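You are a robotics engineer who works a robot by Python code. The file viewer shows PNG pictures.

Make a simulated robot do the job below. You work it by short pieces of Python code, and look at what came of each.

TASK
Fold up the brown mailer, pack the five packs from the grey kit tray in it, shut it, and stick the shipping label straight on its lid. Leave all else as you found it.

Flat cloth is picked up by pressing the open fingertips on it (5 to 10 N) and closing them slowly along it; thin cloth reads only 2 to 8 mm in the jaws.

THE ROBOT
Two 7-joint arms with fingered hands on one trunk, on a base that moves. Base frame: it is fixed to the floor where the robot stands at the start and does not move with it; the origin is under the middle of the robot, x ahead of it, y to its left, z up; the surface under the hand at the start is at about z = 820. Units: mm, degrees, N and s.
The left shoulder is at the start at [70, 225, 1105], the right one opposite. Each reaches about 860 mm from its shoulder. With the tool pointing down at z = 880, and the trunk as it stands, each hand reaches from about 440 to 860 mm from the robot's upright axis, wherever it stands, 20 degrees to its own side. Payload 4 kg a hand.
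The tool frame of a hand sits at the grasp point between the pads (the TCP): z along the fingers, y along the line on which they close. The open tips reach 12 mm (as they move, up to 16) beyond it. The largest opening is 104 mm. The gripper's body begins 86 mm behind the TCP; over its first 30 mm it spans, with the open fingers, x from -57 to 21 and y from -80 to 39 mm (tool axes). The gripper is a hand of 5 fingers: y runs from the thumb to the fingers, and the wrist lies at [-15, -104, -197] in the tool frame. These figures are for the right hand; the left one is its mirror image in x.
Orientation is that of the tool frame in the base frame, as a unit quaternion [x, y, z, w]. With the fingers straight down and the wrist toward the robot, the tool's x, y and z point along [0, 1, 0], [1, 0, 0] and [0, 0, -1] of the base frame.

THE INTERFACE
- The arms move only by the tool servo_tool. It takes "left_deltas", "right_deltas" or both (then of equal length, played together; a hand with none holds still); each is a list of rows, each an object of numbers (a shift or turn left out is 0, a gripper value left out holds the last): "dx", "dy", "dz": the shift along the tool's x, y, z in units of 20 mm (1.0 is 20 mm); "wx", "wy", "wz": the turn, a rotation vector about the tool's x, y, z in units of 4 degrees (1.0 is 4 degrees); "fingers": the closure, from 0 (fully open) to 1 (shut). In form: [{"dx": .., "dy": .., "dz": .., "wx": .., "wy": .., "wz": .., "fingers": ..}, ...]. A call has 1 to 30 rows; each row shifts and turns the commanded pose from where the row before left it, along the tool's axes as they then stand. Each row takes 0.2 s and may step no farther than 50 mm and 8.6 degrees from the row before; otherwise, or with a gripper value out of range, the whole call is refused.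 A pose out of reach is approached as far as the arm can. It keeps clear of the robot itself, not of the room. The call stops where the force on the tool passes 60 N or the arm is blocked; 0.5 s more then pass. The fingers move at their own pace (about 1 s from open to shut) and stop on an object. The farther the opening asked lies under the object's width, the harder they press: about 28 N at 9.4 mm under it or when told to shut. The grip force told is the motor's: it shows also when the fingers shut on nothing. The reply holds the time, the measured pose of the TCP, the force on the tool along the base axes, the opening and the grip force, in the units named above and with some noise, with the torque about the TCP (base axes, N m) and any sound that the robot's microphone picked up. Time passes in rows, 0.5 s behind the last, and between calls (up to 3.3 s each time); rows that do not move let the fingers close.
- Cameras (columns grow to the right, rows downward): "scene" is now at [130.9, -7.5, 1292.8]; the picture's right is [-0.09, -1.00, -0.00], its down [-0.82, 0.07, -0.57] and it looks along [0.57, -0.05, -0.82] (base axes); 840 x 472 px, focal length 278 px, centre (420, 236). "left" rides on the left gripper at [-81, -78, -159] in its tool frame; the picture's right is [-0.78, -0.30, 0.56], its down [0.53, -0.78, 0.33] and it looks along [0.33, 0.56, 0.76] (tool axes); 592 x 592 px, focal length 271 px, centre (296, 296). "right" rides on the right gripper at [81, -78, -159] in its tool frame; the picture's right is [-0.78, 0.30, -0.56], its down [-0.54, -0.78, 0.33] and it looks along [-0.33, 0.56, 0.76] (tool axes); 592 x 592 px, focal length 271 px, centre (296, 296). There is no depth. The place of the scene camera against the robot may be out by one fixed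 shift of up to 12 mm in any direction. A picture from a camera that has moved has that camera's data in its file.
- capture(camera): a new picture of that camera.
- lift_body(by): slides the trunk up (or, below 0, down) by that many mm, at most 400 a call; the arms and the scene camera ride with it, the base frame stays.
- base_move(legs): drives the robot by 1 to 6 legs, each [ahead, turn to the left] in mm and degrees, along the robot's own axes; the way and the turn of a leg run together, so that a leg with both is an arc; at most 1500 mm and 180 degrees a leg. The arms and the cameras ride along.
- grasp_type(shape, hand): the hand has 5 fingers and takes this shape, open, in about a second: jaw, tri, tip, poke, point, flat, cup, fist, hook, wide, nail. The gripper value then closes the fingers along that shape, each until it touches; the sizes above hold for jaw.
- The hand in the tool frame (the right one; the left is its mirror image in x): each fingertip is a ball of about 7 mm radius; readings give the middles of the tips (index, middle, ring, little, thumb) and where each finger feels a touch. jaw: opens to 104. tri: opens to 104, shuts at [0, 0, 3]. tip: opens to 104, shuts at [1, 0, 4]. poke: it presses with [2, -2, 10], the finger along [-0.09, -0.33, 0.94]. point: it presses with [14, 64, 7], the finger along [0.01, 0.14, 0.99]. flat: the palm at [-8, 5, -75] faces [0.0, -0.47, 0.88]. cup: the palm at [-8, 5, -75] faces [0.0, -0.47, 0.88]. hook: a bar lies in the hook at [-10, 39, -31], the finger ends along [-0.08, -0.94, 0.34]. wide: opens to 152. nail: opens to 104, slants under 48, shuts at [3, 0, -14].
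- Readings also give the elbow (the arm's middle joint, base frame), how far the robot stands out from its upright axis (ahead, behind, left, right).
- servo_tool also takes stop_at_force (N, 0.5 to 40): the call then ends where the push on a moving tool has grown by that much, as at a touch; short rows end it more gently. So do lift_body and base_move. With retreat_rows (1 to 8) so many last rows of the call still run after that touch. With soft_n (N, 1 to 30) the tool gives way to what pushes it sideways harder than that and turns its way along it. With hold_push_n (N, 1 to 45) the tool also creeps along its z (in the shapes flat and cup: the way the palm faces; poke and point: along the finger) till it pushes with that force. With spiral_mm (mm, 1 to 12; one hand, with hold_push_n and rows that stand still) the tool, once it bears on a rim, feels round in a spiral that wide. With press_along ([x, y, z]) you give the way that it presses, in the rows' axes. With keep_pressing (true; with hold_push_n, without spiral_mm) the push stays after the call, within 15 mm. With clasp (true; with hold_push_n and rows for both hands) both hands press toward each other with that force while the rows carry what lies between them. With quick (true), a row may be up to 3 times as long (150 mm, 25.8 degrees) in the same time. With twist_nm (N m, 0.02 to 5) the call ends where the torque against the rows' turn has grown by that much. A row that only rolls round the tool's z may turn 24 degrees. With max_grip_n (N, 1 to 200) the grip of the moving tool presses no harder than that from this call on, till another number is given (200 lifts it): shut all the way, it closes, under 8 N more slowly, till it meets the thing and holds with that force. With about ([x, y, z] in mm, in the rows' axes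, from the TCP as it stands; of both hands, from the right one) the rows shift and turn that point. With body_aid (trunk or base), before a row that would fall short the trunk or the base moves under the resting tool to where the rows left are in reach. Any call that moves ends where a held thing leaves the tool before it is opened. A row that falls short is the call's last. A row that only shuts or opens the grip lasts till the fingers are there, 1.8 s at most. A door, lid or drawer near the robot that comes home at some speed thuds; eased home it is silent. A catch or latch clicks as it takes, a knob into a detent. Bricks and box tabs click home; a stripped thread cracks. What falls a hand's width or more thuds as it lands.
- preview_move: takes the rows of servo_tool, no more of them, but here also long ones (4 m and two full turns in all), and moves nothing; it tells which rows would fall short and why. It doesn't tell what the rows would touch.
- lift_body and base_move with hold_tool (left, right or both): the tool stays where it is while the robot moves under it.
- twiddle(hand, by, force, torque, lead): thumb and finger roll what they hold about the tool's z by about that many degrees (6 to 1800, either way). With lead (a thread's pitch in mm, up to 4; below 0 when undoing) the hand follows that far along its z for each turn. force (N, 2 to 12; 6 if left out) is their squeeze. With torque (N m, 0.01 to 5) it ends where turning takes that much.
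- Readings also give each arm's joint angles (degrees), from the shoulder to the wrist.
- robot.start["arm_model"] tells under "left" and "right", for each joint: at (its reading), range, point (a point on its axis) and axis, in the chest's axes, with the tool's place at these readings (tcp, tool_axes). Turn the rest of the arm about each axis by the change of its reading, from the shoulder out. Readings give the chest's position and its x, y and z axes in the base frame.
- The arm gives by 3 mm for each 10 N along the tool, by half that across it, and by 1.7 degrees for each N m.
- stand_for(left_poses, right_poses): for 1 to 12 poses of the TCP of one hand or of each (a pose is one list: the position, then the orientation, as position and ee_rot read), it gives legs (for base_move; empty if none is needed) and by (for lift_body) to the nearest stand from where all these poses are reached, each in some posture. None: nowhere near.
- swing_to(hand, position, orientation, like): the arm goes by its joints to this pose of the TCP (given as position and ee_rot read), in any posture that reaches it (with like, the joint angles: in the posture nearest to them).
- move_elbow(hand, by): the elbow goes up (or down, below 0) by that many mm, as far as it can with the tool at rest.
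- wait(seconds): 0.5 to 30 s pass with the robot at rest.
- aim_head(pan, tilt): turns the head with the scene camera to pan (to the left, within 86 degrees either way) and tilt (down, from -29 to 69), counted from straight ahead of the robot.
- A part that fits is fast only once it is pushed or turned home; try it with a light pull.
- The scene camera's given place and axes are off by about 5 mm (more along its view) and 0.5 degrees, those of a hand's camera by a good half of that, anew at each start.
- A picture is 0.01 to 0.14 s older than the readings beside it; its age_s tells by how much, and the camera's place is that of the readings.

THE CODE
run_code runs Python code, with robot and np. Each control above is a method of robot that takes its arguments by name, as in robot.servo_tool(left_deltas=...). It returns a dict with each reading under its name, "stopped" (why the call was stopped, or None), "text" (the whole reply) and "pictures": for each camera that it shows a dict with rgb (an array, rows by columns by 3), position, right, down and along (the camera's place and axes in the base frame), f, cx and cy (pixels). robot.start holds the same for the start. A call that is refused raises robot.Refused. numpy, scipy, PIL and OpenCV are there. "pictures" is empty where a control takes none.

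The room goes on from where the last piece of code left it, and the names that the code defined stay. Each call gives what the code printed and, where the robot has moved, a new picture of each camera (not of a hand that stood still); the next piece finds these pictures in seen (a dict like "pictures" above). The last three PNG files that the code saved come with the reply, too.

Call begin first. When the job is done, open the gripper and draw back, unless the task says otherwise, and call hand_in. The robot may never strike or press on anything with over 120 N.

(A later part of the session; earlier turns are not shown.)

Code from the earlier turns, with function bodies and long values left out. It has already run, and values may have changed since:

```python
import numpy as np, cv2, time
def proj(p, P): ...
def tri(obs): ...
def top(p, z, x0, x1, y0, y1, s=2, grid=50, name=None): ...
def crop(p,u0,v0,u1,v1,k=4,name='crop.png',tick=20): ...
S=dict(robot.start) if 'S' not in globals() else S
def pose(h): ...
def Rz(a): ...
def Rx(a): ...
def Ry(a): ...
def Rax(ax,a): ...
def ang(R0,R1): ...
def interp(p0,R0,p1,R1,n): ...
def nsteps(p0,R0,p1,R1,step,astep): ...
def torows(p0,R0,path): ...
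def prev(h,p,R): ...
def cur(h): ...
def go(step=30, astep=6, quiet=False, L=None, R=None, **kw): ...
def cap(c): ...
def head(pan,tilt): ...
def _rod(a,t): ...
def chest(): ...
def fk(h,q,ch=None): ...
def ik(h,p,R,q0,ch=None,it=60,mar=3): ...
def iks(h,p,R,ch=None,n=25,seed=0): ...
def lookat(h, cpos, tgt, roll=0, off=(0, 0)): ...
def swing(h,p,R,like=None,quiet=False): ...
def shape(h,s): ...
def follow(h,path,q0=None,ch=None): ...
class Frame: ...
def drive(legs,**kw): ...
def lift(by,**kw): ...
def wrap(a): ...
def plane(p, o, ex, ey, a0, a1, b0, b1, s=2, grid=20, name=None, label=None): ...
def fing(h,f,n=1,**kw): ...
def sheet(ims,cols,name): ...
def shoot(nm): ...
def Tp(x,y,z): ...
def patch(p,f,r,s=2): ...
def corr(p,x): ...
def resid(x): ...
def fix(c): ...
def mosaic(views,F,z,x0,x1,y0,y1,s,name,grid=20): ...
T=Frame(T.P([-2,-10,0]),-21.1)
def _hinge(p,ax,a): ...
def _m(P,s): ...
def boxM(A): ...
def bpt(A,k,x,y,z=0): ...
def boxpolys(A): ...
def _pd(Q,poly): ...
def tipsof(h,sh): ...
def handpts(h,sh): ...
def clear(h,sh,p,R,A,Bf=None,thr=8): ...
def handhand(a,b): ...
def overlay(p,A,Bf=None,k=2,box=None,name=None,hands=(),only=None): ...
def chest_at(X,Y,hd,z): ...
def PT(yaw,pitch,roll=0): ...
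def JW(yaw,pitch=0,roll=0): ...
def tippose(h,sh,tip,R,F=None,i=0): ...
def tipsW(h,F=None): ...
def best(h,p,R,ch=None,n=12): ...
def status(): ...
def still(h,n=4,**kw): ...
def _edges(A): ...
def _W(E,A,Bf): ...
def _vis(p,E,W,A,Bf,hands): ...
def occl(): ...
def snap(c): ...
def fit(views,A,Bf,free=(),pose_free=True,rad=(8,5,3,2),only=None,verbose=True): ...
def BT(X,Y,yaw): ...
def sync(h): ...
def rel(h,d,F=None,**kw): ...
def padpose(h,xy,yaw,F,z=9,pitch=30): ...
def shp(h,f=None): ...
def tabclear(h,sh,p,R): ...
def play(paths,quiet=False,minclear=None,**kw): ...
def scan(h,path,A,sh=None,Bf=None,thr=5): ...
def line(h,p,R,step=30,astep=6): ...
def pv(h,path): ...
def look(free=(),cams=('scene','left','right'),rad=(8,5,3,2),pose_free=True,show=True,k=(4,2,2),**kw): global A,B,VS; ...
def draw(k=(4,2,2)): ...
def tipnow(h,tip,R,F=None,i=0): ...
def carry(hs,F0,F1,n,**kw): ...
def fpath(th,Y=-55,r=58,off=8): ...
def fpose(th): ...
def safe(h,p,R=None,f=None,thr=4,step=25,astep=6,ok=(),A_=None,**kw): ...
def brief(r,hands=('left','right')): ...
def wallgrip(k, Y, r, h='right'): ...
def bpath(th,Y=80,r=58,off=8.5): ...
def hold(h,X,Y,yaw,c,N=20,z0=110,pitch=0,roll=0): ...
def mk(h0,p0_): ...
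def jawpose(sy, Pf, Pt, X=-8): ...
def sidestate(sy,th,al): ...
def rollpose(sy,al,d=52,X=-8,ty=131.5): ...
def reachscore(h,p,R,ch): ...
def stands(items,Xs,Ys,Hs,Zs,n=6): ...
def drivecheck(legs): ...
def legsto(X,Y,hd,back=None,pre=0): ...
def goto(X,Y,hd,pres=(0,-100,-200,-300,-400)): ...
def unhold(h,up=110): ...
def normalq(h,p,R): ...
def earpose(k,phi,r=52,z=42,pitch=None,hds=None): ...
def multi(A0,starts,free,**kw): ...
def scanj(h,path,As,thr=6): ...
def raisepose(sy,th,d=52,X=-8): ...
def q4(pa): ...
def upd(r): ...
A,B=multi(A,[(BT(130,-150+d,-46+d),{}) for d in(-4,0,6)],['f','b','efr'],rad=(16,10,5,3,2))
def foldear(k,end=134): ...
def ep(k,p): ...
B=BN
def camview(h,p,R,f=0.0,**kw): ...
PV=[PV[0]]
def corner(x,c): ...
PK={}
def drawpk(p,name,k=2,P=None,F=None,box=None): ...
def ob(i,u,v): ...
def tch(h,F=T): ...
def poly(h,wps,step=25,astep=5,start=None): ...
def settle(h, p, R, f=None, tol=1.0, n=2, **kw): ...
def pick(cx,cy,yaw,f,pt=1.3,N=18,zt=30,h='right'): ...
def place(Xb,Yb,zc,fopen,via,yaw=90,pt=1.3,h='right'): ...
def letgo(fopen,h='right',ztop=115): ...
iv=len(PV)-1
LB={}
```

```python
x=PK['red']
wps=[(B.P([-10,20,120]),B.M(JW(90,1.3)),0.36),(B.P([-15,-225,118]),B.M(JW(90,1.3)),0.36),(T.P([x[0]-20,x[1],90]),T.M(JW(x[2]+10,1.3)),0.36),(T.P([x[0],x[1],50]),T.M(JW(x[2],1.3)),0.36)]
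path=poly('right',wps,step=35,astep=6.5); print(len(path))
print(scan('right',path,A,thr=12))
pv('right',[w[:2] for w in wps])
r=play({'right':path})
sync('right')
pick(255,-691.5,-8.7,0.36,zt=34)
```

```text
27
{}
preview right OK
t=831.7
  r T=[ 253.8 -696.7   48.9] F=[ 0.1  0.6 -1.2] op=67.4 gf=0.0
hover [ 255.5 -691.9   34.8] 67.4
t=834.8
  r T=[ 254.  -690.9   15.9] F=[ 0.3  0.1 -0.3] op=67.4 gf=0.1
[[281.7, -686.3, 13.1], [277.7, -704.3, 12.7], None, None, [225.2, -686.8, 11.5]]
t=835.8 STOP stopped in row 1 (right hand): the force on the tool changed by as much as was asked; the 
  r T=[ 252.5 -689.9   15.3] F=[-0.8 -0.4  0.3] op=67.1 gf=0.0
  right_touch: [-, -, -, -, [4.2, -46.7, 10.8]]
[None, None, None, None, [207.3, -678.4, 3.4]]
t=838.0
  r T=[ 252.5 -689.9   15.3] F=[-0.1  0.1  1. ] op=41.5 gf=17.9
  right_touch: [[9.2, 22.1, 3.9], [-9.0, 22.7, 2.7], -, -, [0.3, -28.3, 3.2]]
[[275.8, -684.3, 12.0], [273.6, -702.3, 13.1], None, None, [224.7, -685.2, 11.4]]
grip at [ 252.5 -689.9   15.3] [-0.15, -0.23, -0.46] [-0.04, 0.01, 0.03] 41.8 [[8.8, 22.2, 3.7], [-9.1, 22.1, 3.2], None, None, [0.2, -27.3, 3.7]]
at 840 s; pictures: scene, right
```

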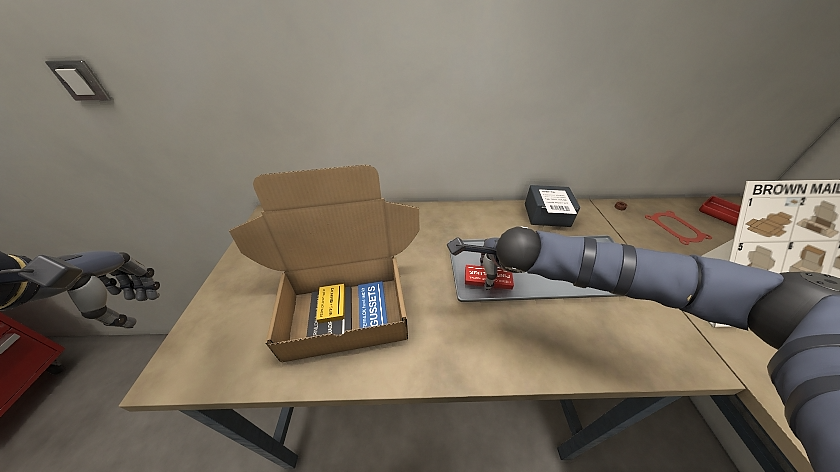

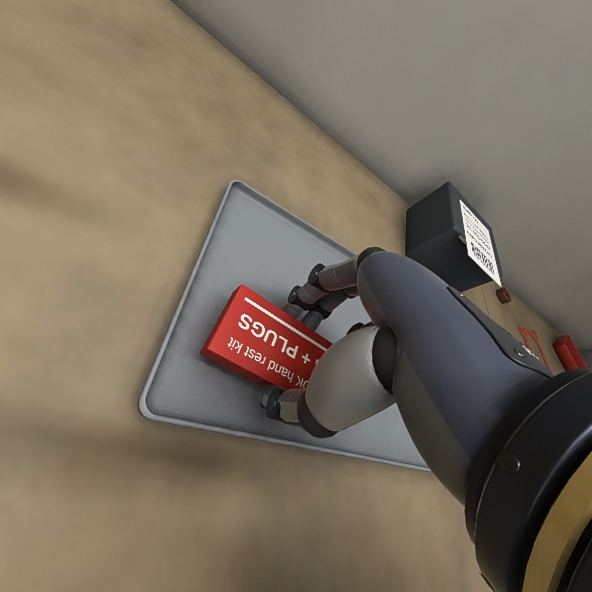

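```python
ok=place(7,-53,26,0.42,[(T.P([245,-690,60]),T.M(JW(-5,1.3))),(T.P([180,-680,85]),T.M(JW(50,1.3)))])
print(ok)
```

```text
scan {}
preview right OK
t=846.2
  r T=[ 167.  -421.5  120.9] F=[ 0.1  0.  -1.1] op=41.2 gf=18.4
  right_touch: [[8.9, 21.9, 3.5], [-8.6, 22.1, 2.8], -, -, [-0.6, -27.3, 2.5]]
t=850.7
  r T=[ 183.2 -419.2   35.6] F=[ 0.7  0.4 -1.1] op=41.3 gf=18.3
  right_touch: [[9.3, 22.4, 3.9], [-8.5, 21.7, 3.4], -, -, [0.3, -26.1, 2.7]]
[  8.6 -54.2  35.6]
t=852.0 STOP stopped in row 1 (right hand): the force on the tool changed by as much as was asked; the 
  r T=[ 182.9 -418.7   27.5] F=[ 1.  -0.7 -0.1] op=41.1 gf=18.2
  right_touch: [[8.3, 22.2, 3.9], [-9.9, 22.3, 3.3], -, -, [-1.0, -28.1, 3.4]]
[  8.4 -53.6  27.5]
[0.13, -0.28, 0.79] [[-0.4, -30.8, 24.3], [17.3, -31.6, 25.0], None, None, [9.7, -80.6, 23.7]]
True
at 853 s; pictures: scene, right
```

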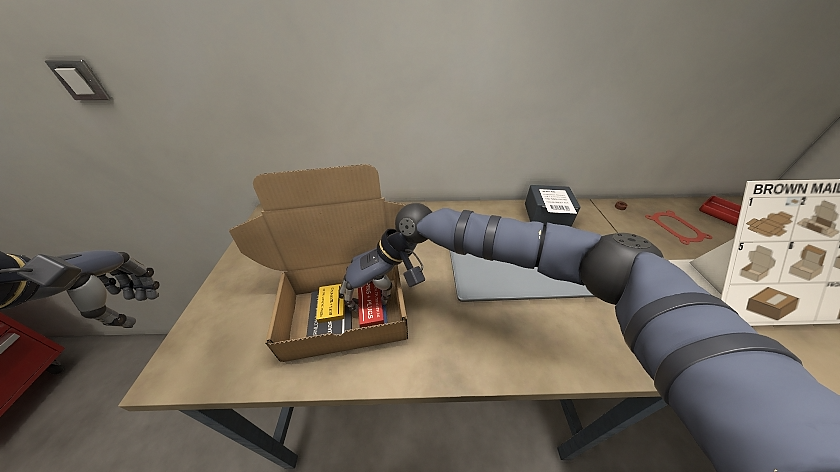

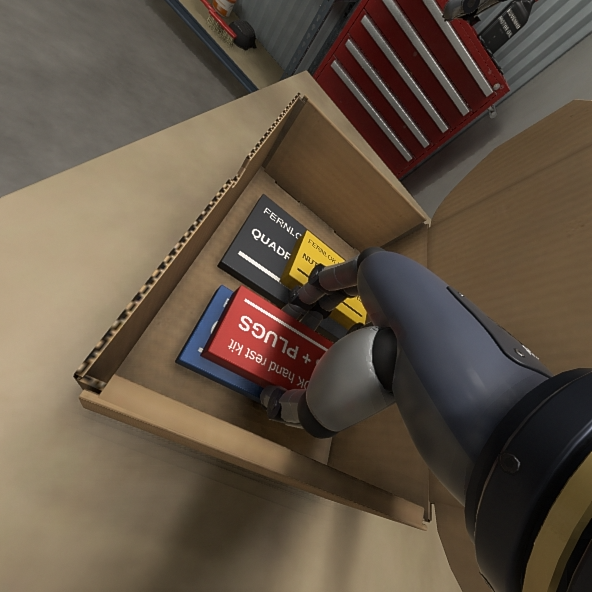

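```python
letgo(0.45); del PK['red']
wps=[(B.P([-15,-225,118]),B.M(JW(90,1.3)),0.08),(T.P([220,-780,110]),T.M(JW(80,1.3)),0.08)]
path=poly('right',wps,step=35,astep=6.5)
print(scan('right',path,A,thr=12))
r=play({'right':path})
print(drivecheck([[65,0]]))
drive([[65,0]])
sync('right'); sync('left')
w=(T.P([366,-833,55]),T.M(JW(82.6,1.3)),0.08)
path=poly('right',[w]); fo=follow('right',path); print(fo[0],fo[1],fo[2],T.ip(fo[3][3]))
pv('right',[w[:2],(T.P([366,-833,12]),w[1])])
```

```text
t=854.2
  r T=[ 182.7 -418.6   27.4] F=[ 0.1 -0.1  0.2] op=57.3 gf=0.1
57.3 [[-0.5, -30.8, 24.3], [17.2, -31.5, 24.9], None, None, [9.6, -80.5, 23.6]]
t=858.1
  r T=[ 184.7 -419.2  112.8] F=[ 0.4  0.7 -0.4] op=57.3 gf=0.0
{}
t=861.3
  r T=[ 221.5 -780.7  110.3] F=[ 0.4  0.5 -0.1] op=93.8 gf=0.1
({}, array([-252.7, -522.3]), -1.0999999999999979)
drive None [-29.1, 137.5, -22.5]
0.07744990487826506 38.44137982415174 [ 76.2  43.  -79.4  52.5 119.3 -76.6 -81.4] [  58.4 -964.3  281.3]
preview right OK
at 864 s; pictures: scene, right, left
```

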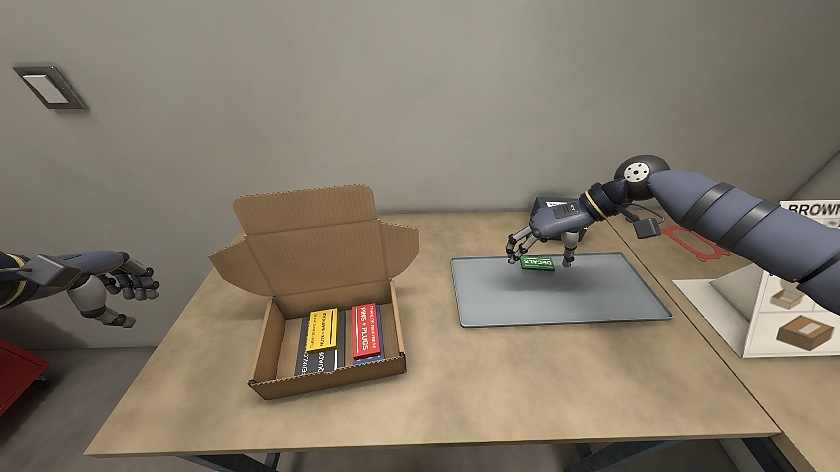

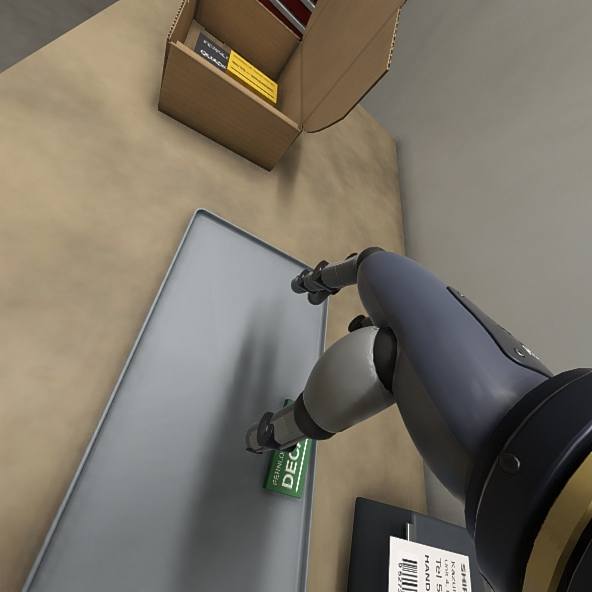

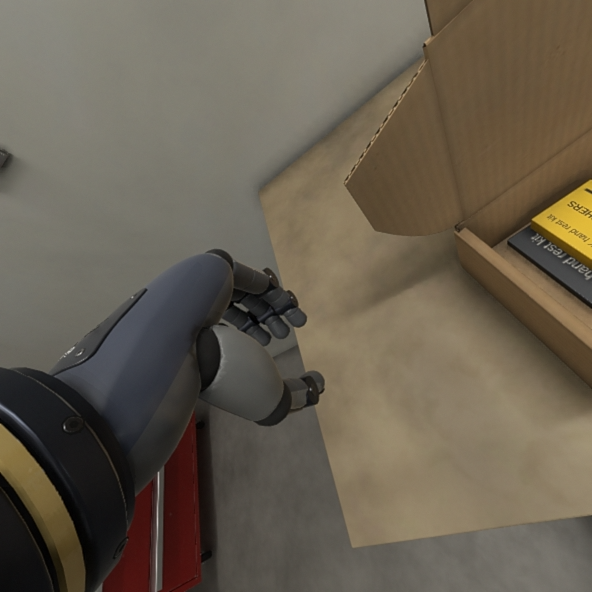

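```python
r=play({'right':path})
r=robot.wait(seconds=0.5); upd(r); status()
print(tipsW('right',T)[[0,1,4]],S['right_opening'])
q=snap('right'); top(T.cam(q),10,310,420,-920,-740,6,10,'b.png')
```

```text
t=865.5
  r T=[ 364.6 -830.7   55.8] F=[ 0.6 -0.3  0.4] op=93.8 gf=0.0
robot T [-246.9 -520.6] -1.4 chest z 1159.7
  left T [150.9 -93.7 171.3] q [89.1, 106.5, -82.7, 130.1, 74.7, -63.1, 33.9] el [-244.7   24.9  341.6] jaw
  right T [ 364.4 -831.    55.9] q [75.6, 42.8, -77.7, 52.6, 117.9, -77.3, -80.6] el [  59.1 -963.2  275.1] tri
[[ 363.1 -775.    52.9]
 [ 378.4 -778.    52.8]
 [ 357.1 -885.6   52.3]] 93.8
at 866 s; pictures: scene, right, b.png
```

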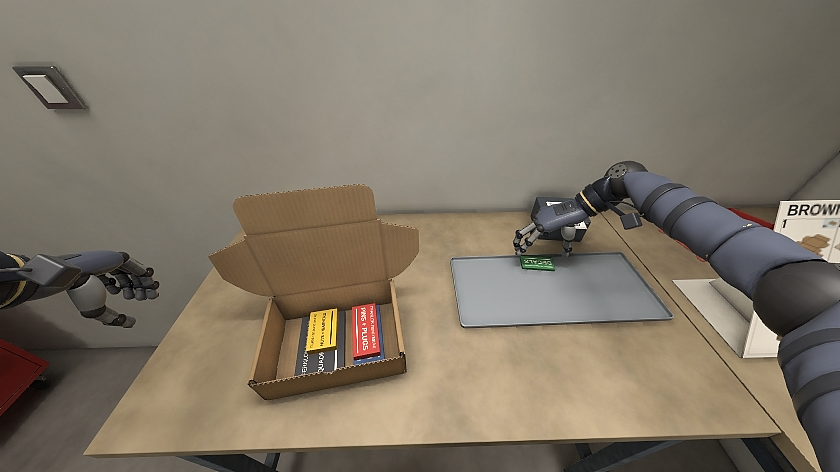

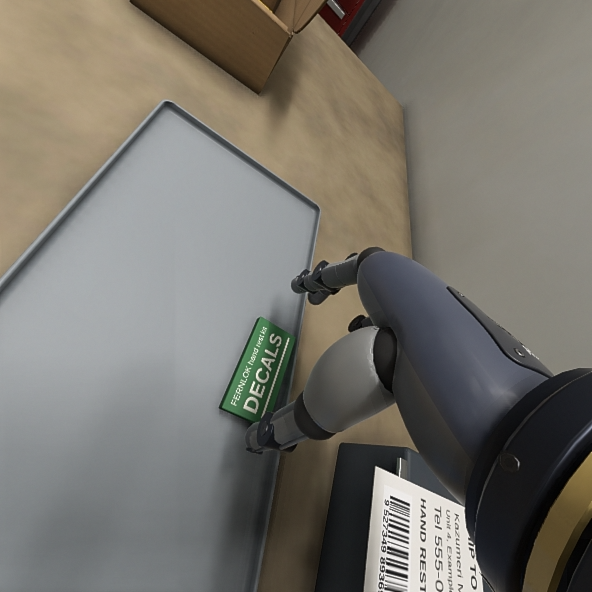

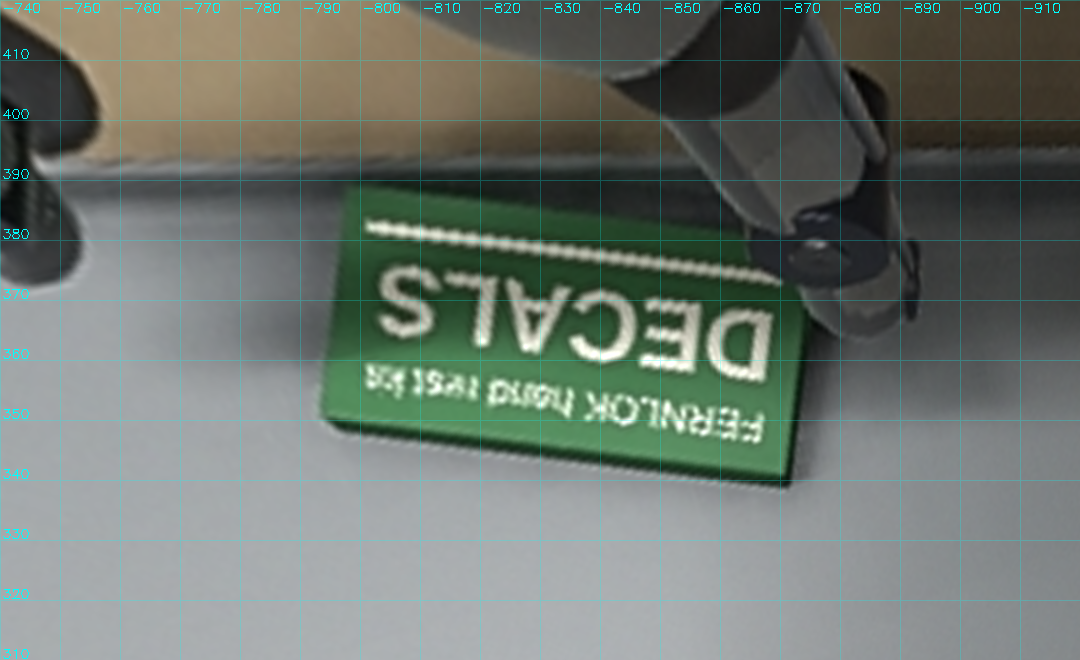

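```python
sync('right')
Rg=T.M(JW(83,1.0))
settle('right',T.P([364.5,-834.5,28]),Rg,0.1)
print('hover',T.ip(pose('right')[0]),S['right_opening'])
r=rel('right',[0,0,-11],F=T,stop_at_force=2.5,minclear=-8); print(tch('right'))
r=rel('right',[0,0,-6],F=T,stop_at_force=2.5,minclear=-8); print(tch('right'),S['right_touch'] if 'right_touch' in S else None)
print(tipsW('right',T)[[0,1,4]])
```

```text
hover [ 364.8 -835.1   27.9] 94.1
t=868.7
  r T=[ 364.  -834.4   18.6] F=[-0.1 -0.3 -0.4] op=94.1 gf=0.1
[[358.0, -810.7, 15.5], [375.5, -813.6, 16.1], None, None, [362.1, -861.3, 14.8]]
t=870.5 STOP stopped in row 1 (right hand): the force on the tool changed by as much as was asked; the 
  r T=[ 364.  -835.    13.4] F=[-0.3 -1.2  1.1] op=92.7 gf=0.0
  right_touch: [-, -, -, -, [0.0, -55.2, 10.0]]
[None, None, None, None, [357.3, -889.6, 2.3]] [None, None, None, None, [0.0, -55.2, 10.0]]
[[ 361.6 -780.4   10.3]
 [ 378.3 -782.6   10.5]
 [ 357.3 -889.7    9.3]]
at 870 s; pictures: scene, right
```

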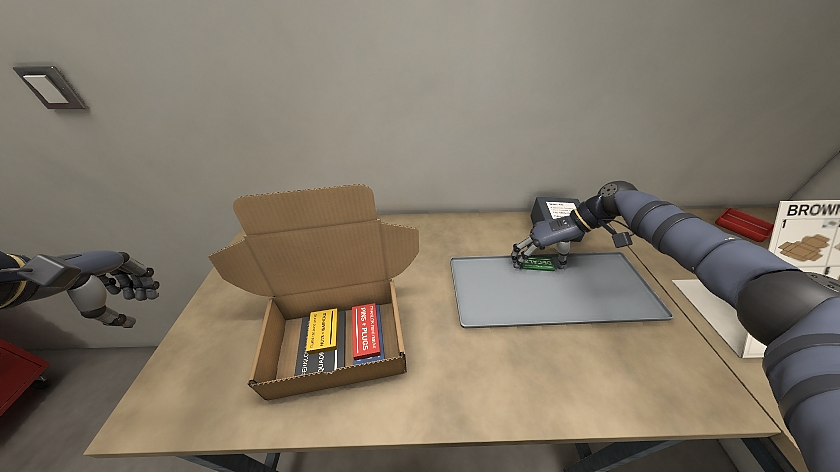

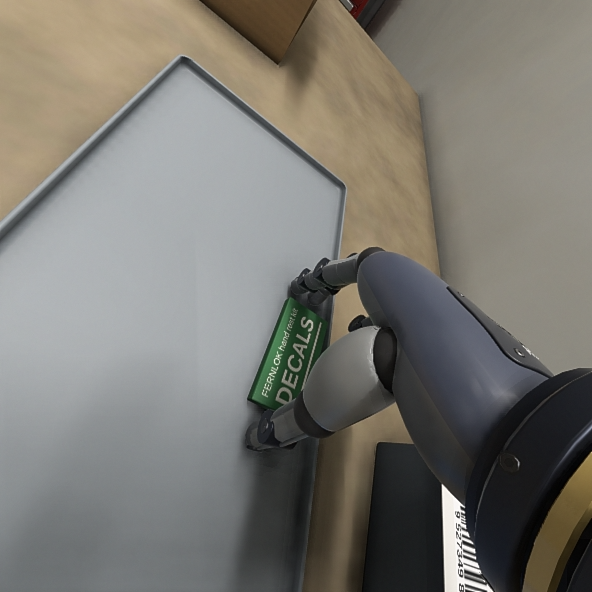

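```python
r=rel('right',[0,0,-1],F=T,minclear=-8); 
r=fing('right',1.0,3,max_grip_n=9,minclear=-8); print(tch('right'))
r=rel('right',[0,0,15],F=T,minclear=-8,quiet=True); print(r['stopped'])
r=robot.wait(seconds=2.0); upd(r); print(T.ip(pose('right')[0]),S['right_mean force'],S['right_opening'],r.get('right_touch'))
```

```text
t=871.0
  r T=[ 363.9 -834.2   13.1] F=[1.  0.3 2. ] op=94.3 gf=0.0
  right_touch: [-, [-13.1, 55.8, 12.7], -, -, [-0.4, -55.4, 10.1]]
t=872.1
  r T=[ 364.5 -833.9   14.7] F=[-0.  -0.5  3.2] op=77.1 gf=6.0
  right_touch: [[9.0, 38.0, 3.7], [-8.3, 38.8, 5.4], -, -, [3.0, -51.5, 9.0]]
[[360.3, -795.0, 11.7], [377.6, -796.3, 10.1], None, None, [355.3, -884.5, 4.7]]
None
[ 362.4 -834.3   27.8] [0.07, 0.12, -0.24] 74.3 [[8.7, 37.9, 3.8], [-8.0, 37.8, 3.8], None, None, [0.1, -41.8, 3.0]]
at 875 s; pictures: scene, right
```

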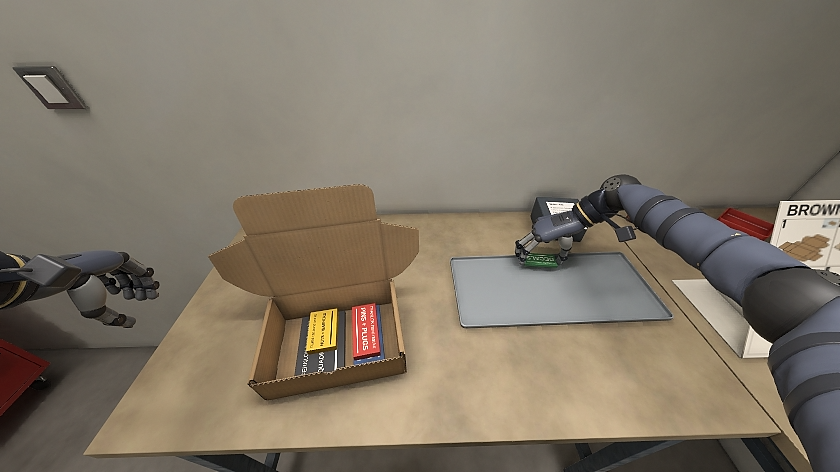

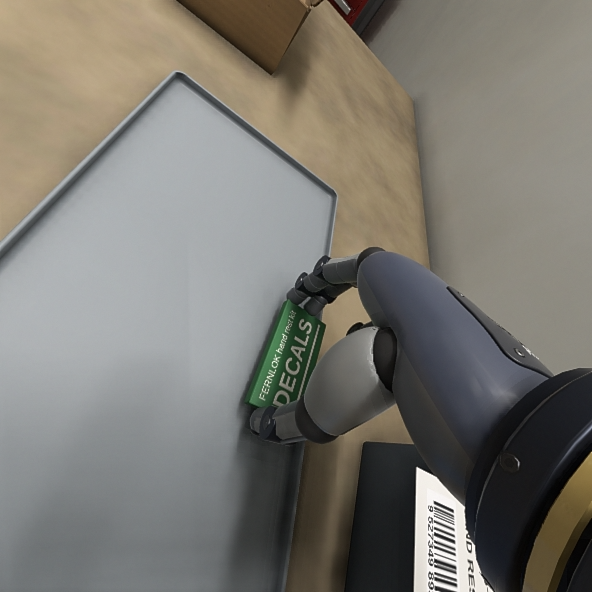

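```python
look(free=[],show=False,cams=('scene','left'),rad=(5,3,2))
print(clear('right',0.15,B.P([-40,31,22]),B.M(JW(90,1.0)),A,B,thr=20))
ok=place(-41,31,22.5,0.1,[(T.P([350,-830,60]),T.M(JW(83,1.0))),(T.P([200,-690,75]),T.M(JW(95,1.0)))],pt=1.0)
print(ok)
```

```text
fit T [ 167.1 -366.2] yaw 9.5 {} n 365 inl 0.81
[('floor', 'thumbT', 10), ('efl', 'middle1', 17), ('sl', 'middle1', 20), ('rl', 'middle1', 17), ('il', 'middle1', 13), ('table', 'thumbT', 11)]
scan {}
preview right OK
t=880.7
  r T=[ 123.6 -344.   116.4] F=[ 1.1 -0.2  0.3] op=75.1 gf=8.2
  right_touch: [[8.7, 37.9, 4.4], [-9.3, 38.3, 5.3], -, -, [0.1, -42.0, 2.9]]
t=885.8
  r T=[ 120.3 -343.7   32.1] F=[ 0.2 -0.7 -0.8] op=76.8 gf=8.7
  right_touch: [[8.7, 38.7, 4.0], [-8.1, 37.6, 4.5], -, -, [-0.3, -42.6, 3.0]]
[-42.5  29.9  32.1]
t=887.0 STOP stopped in row 1 (right hand): the force on the tool changed by as much as was asked; the 
  r T=[ 118.8 -342.4   23.4] F=[1.6 1.2 1. ] op=76.9 gf=9.1
  right_touch: [[8.4, 38.7, 4.1], [-8.4, 38.8, 4.0], -, -, [0.2, -41.7, 2.6]]
[-43.7  31.4  23.4]
[0.14, 0.17, 0.6] [[-53.2, 69.2, 20.3], [-35.2, 70.5, 18.8], None, None, [-44.1, -11.0, 20.4]]
True
at 888 s; pictures: scene, right
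```

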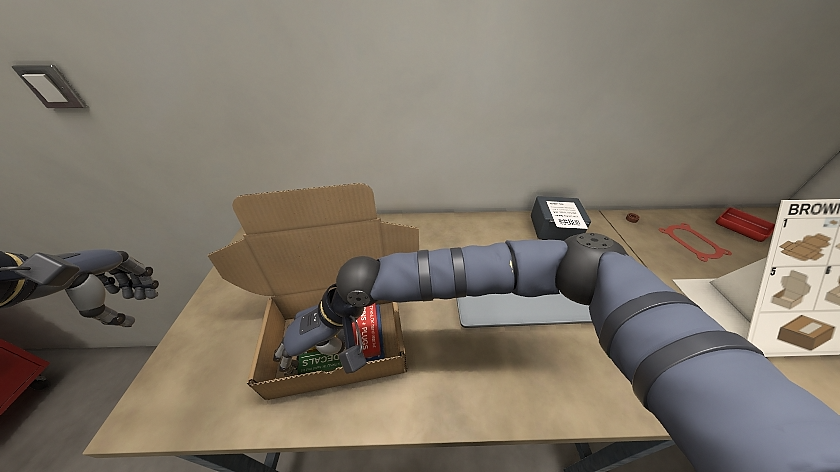

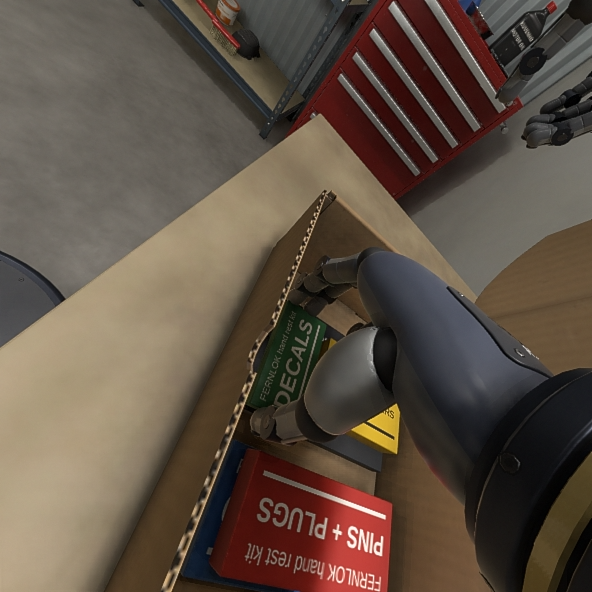

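```python
r=rel('right',[4,0,0.5],F=B,stop_at_force=3,minclear=-8)
letgo(0.13)
safe('right',B.P([-20,-90,130]),B.M(JW(80,0)),f=0.13)
r=robot.wait(seconds=0.5); upd(r)
look(free=['f','b'],show=False,rad=(4,3,2))
q=snap('right'); top(B.cam(q),12,-100,100,-140,140,4,20,'a.png')
ps=snap('scene'); crop(ps,200,170,440,410,4,'b.png')
status()
```

```text
t=888.2
  r T=[ 123.  -343.4   23. ] F=[-0.5 -0.2  0.3] op=74.5 gf=9.2
  right_touch: [[9.3, 37.6, 4.5], [-9.0, 39.4, 3.5], -, -, [0.1, -42.3, 3.2]]
t=889.9
  r T=[ 123.3 -343.4   22.9] F=[-0.2  0.   0.1] op=90.5 gf=0.1
90.5 [[-48.8, 67.4, 19.1], [-30.5, 69.2, 20.2], None, None, [-39.6, -12.5, 18.9]]
t=893.9
  r T=[ 125.4 -342.7  115.5] F=[-0.  -0.5 -0.6] op=90.5 gf=0.0
preview right OK
t=896.0
  r T=[ 163.7 -460.2  130.4] F=[0.5 0.5 0.2] op=90.5 gf=0.1
fit T [ 166.8 -367. ] yaw 10.3 {'f': (86.8, 64), 'b': (87.1, 21)} n 532 inl 0.72
robot T [-246.9 -520.6] -1.4 chest z 1161.2
  left T [151.  -93.5 171.1] q [88.8, 106.5, -82.5, 130.1, 74.7, -63.0, 34.0] el [-243.5   24.6  344.2] jaw
  right T [ 163.6 -460.3  130.4] q [85.9, 23.6, -87.0, 108.2, 91.7, -56.1, -7.9] el [ 120.5 -870.9  317.5] tri
at 897 s; pictures: scene, right, a.png, b.png
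```

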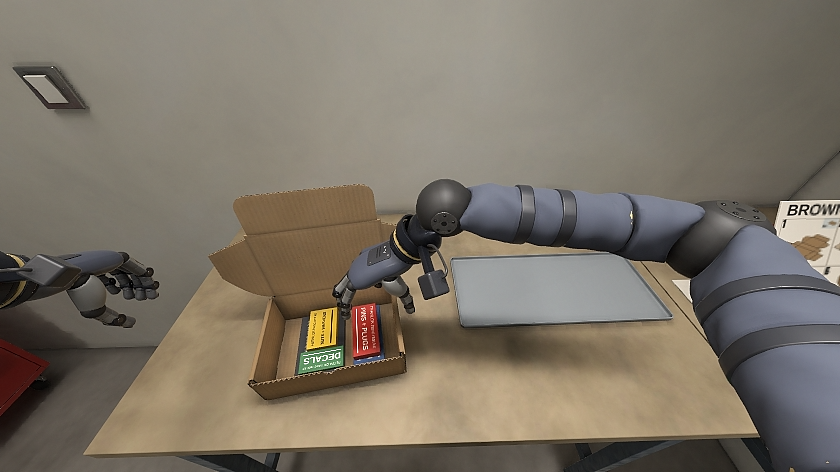

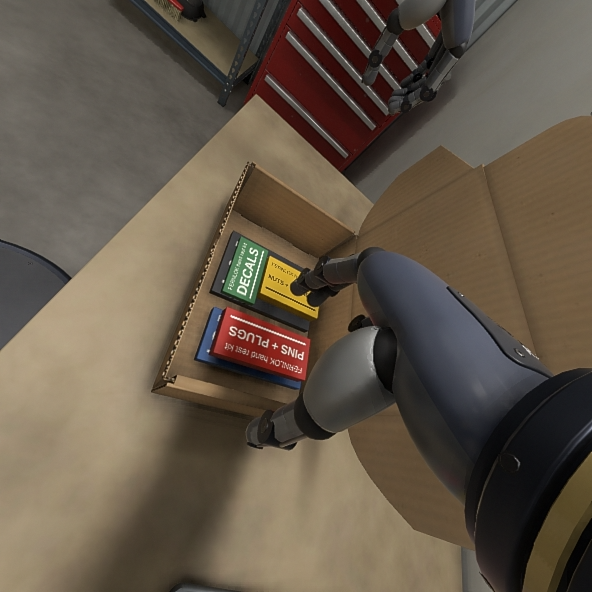

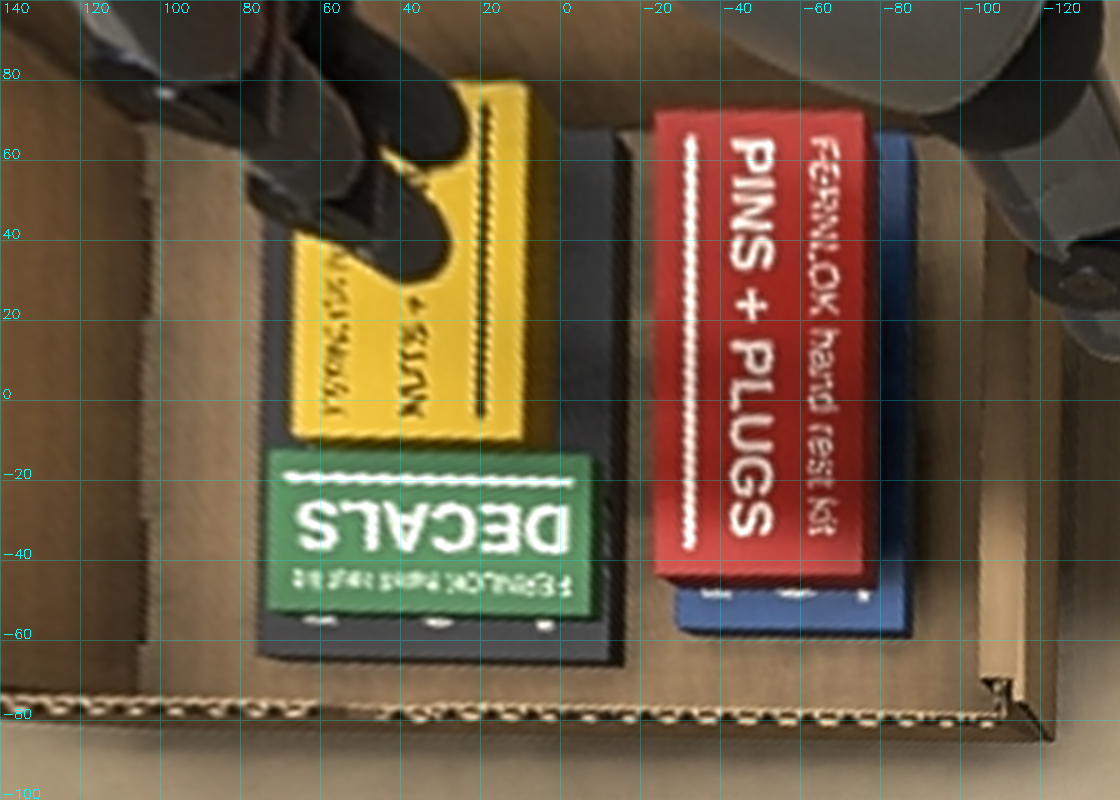

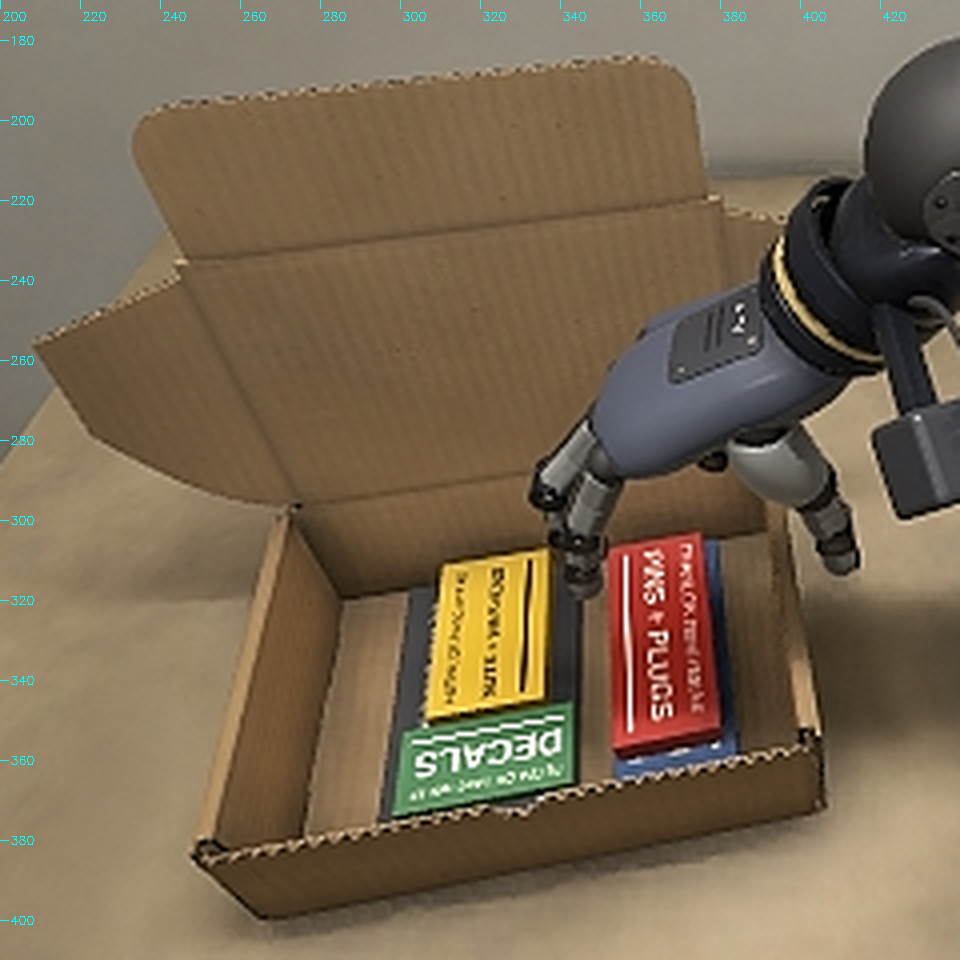

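```python
for k in ['tuck','wl','wr']: A.setdefault(k,0.0)
def SIDE(sy,hd=90,p=0):
    a=-sy*hd
    z=Rz(a)@np.array([np.cos(np.radians(p)),0,-np.sin(np.radians(p))]); y=Rz(a+sy*90)@np.array([1.,0,0]); x=np.cross(y,z)
    return np.column_stack([x,y,z])
def wingpose(sy,phi,d=54,s=95,hd=85,p=15,off=8.5,A_=None):
    A2=dict(A_ or A); k='wl' if sy>0 else 'wr'; A2[k]=phi
    c=bpt(A2,k,157.5+s,sy*(111.5+d),-off)
    R=SIDE(sy,hd,p); tcp=c-R@np.array([0,58.,3.])
    return B.P(tcp),B.M(R),A2
def flappose(Y,r,tau=None,pitch=10,A_=None):
    A2=dict(A_ or A)
    if tau is not None: A2['tuck']=tau
    c=bpt(A2,'tuck',310.5+r,Y,0); R=JW(0,pitch)
    return B.P(c-R@np.array([0,-2.,3.5])),B.M(R),A2
print(bpt(A,'wr',250,-160,0),bpt(A,'wr',250,-160,-8),bpt(dict(A,wr=90),'wr',250,-160,0),bpt(dict(A,tuck=90),'tuck',360,0,0),bpt(A,'lid',157.5,0,0))
for phi in (0,20,45,70,90,110,128):
    p,R,A2=wingpose(-1,phi); print(phi,B.ip(p),clear('right',0.0,p,R,A2,B,thr=12))
for pit in (0,10,20):
    p,R,A2=flappose(30,22,pitch=pit); print(pit,B.ip(p),clear('left',0.7,p,R,A2,B,thr=12))
items=[('right',)+wingpose(-1,0)[:2],('right',)+wingpose(-1,128)[:2],('left',)+wingpose(1,0)[:2],('left',)+wingpose(1,128)[:2],('left',)+flappose(30,22)[:2],('right',)+flappose(-10,40)[:2],('right',)+flappose(-10,45,95,90)[:2]]
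res=[]
for D in (420,480,540):
    c=T.ip(B.P([-D,0,0])); print(D,c)
    res+=stands(items,[c[0]],[c[1]],[9.5],[1160,1230,1300],n=3)
```

```text
[  89.8 -160.   171. ] [  97.8 -160.   170.4] [  41.4 -111.5  174.3] [ 44.5   0.  234.7] [83.5  0.  78.7]
0 [  40.4 -163.3  173.7] [('wr', 'indexT', 1)]
20 [  21.5 -163.   175. ] [('wr', 'indexT', 1)]
45 [  -0.2 -153.5  176.5] [('wr', 'indexT', 0)]
70 [ -15.8 -135.8  177.5] [('wr', 'indexT', 0)]
90 [ -22.  -117.8  177.9] [('wr', 'indexT', -1)]
110 [-21.6 -98.9 177.9] [('wr', 'indexT', -1)]
128 [-15.8 -82.8 177.5] [('wr', 'indexT', -1)]
0 [ 97.4  30.  256.8] []
10 [ 96.8  30.  257.1] []
20 [ 96.1  30.  257.3] [('tuck', 'littleT', 9)]
420 [-246.5 -441.7    0. ]
(-10, (np.float64(-246.46916992654647), np.float64(-441.73957979559555), 9.5, 1160), [25, 1, 24, 0, 39, 44, -10])
(-10, (np.float64(-246.46916992654647), np.float64(-441.73957979559555), 9.5, 1230), [36, 15, 35, 14, 35, 42, -10])
(-10, (np.float64(-246.46916992654647), np.float64(-441.73957979559555), 9.5, 1300), [51, 32, 50, 31, 36, 41, -10])
480 [-305.5 -452.4    0. ]
(20, (np.float64(-305.51105881627035), np.float64(-452.41925003083657), 9.5, 1230), [52, 30, 51, 29, 48, 48, 20])
(20, (np.float64(-305.51105881627035), np.float64(-452.41925003083657), 9.5, 1300), [65, 45, 64, 44, 47, 47, 20])
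(17, (np.float64(-305.51105881627035), np.float64(-452.41925003083657), 9.5, 1160), [42, 19, 41, 17, 48, 48, 20])
540 [-364.6 -463.1    0. ]
(47, (np.float64(-364.5529477059943), np.float64(-463.0989202660776), 9.5, 1300), [57, 60, 59, 59, 54, 54, 47])
(45, (np.float64(-364.5529477059943), np.float64(-463.0989202660776), 9.5, 1230), [69, 47, 67, 45, 53, 53, 50])
(35, (np.float64(-364.5529477059943), np.float64(-463.0989202660776), 9.5, 1160), [60, 37, 59, 35, 52, 51, 50])
at 897 s; pictures: none, as the robot has not moved
```

```python
print(drivecheck([[-230,0]]))
drive([[-230,0]])
lift(100)
sync('left'); sync('right'); status()
safe('right',T.P([-60,-720,230]),T.M(JW(30,25)),f=0.0)
safe('left',T.P([-60,-290,230]),T.M(JW(-30,25)),f=0.0)
shape('left','tri')
status()
print(legsto(-365,-463,10))
```

```text
({}, array([-476.9, -515. ]), -1.3999999999999986)
drive None [-256.4, 232.6, -22.2]
lift None [-256.9, 230.6, 1260.3]
robot T [-493.  -513.8] -1.1 chest z 1260.3
  left T [-93.  -87.6 271.7] q [88.4, 106.6, -82.0, 130.1, 74.9, -63.0, 33.9] el [-486.3   26.9  445.5] jaw
  right T [ -78.9 -453.   231.2] q [86.0, 23.5, -87.0, 108.1, 91.8, -56.0, -7.9] el [-121.  -863.1  418.8] tri
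preview right OK
t=904.1
  r T=[ -59.6 -721.4  228.4] F=[-0.1  0.8 -0.3] op=104.1 gf=0.1
preview left OK
t=906.5
  l T=[ -62.1 -289.9  228.5] F=[-0.2  1.   0.1] op=98.0 gf=0.0
left tri None [[-9.1, 59.8, 3.1], [8.8, 59.2, 4.0], [24.2, -6.5, -50.2], [36.8, -9.4, -55.6], [-0.1, -60.4, 1.5]]
robot T [-493.  -513.8] -1.1 chest z 1259.3
  left T [ -61.  -289.4  229.3] q [81.2, 93.4, -100.3, 142.3, 26.1, -25.7, 56.4] el [-412.    39.5  432.3] tri
  right T [ -59.3 -721.4  228.5] q [59.6, 84.4, -77.1, 142.1, 25.7, -32.5, 57.5] el [ -386.8 -1071.8   414.6] tri
[[0, np.float64(22.73441606936555)], [np.float64(137.70889229110446), 0], [0, np.float64(-11.634416069365557)]]
at 907 s; pictures: scene, right, left
```

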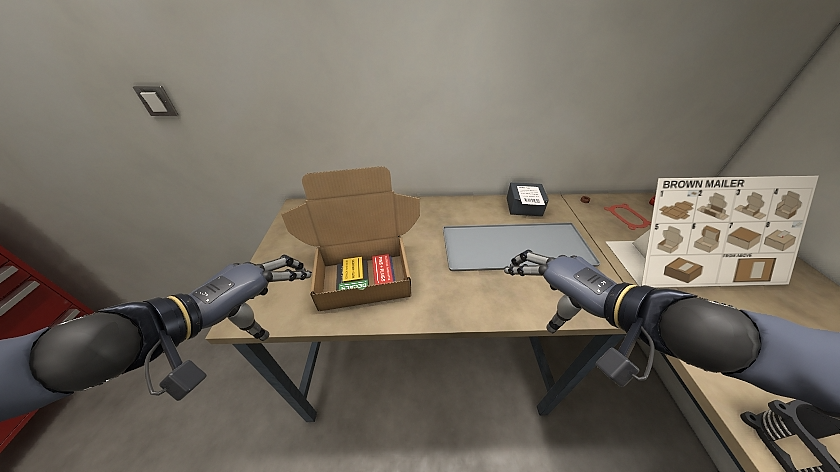

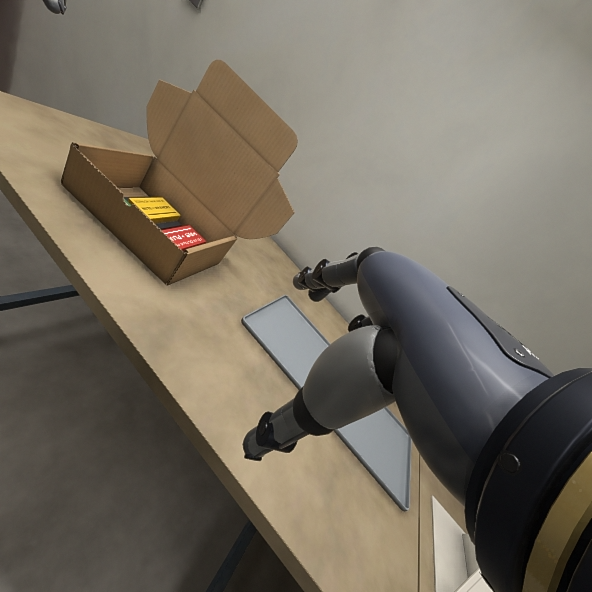

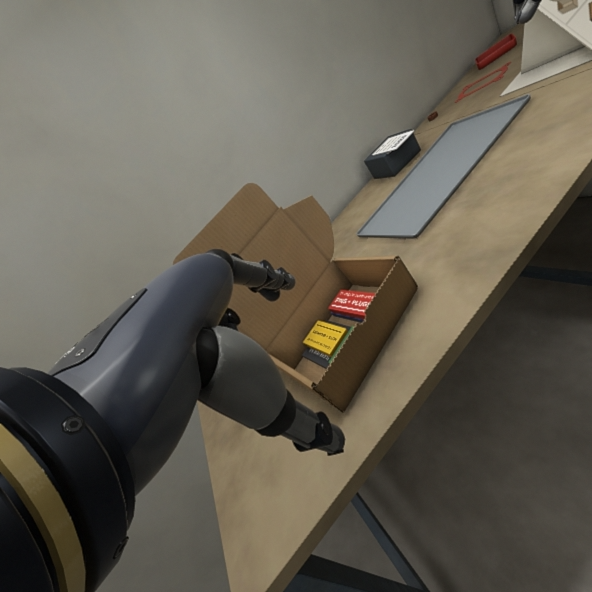

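```python
goto(-365,-463,10,pres=(0,))
sync('left'); sync('right'); status()
r=robot.wait(seconds=0.5); upd(r)
look(free=['f','b'],show=False,rad=(8,5,3,2))
look(free=['f','b','tuck','wl','wr'],show=True,rad=(3,2))
```

```text
legs [[0.0, 23.0], [138.0, 0.0], [0.0, -12.0]]
drive None [-116.9, 231.4, -10.2]
robot T [-362.6 -464.6] 10.9 chest z 1257.7
  left T [   9.8 -154.6  229.6] q [81.0, 93.5, -100.2, 142.3, 26.2, -25.6, 56.3] el [-399.7   95.5  433. ] tri
  right T [ 100.3 -577.9  229.8] q [59.5, 84.5, -77.0, 142.1, 25.6, -32.4, 57.5] el [-149.5 -985.4  416.1] tri
robot T [-362.6 -464.6] 10.9 chest z 1257.7
  left T [  10.1 -154.3  229.4] q [81.0, 93.5, -100.2, 142.2, 26.2, -25.6, 56.4] el [-399.7   95.5  433. ] tri
  right T [ 100.6 -577.5  229.8] q [59.5, 84.5, -77.0, 142.1, 25.6, -32.4, 57.5] el [-149.5 -985.4  416.1] tri
fit T [ 166.9 -365.3] yaw 9.2 {'f': (88.0, 101), 'b': (87.2, 47)} n 850 inl 0.79
fit T [ 166.9 -365.3] yaw 9.2 {'f': (87.9, 106), 'b': (86.9, 45), 'tuck': (2.3, 82), 'wl': (0.4, 60), 'wr': (0.8, 56)} n 852 inl 0.79
at 917 s; pictures: scene, right, left, a.png, b.png, c.png
```

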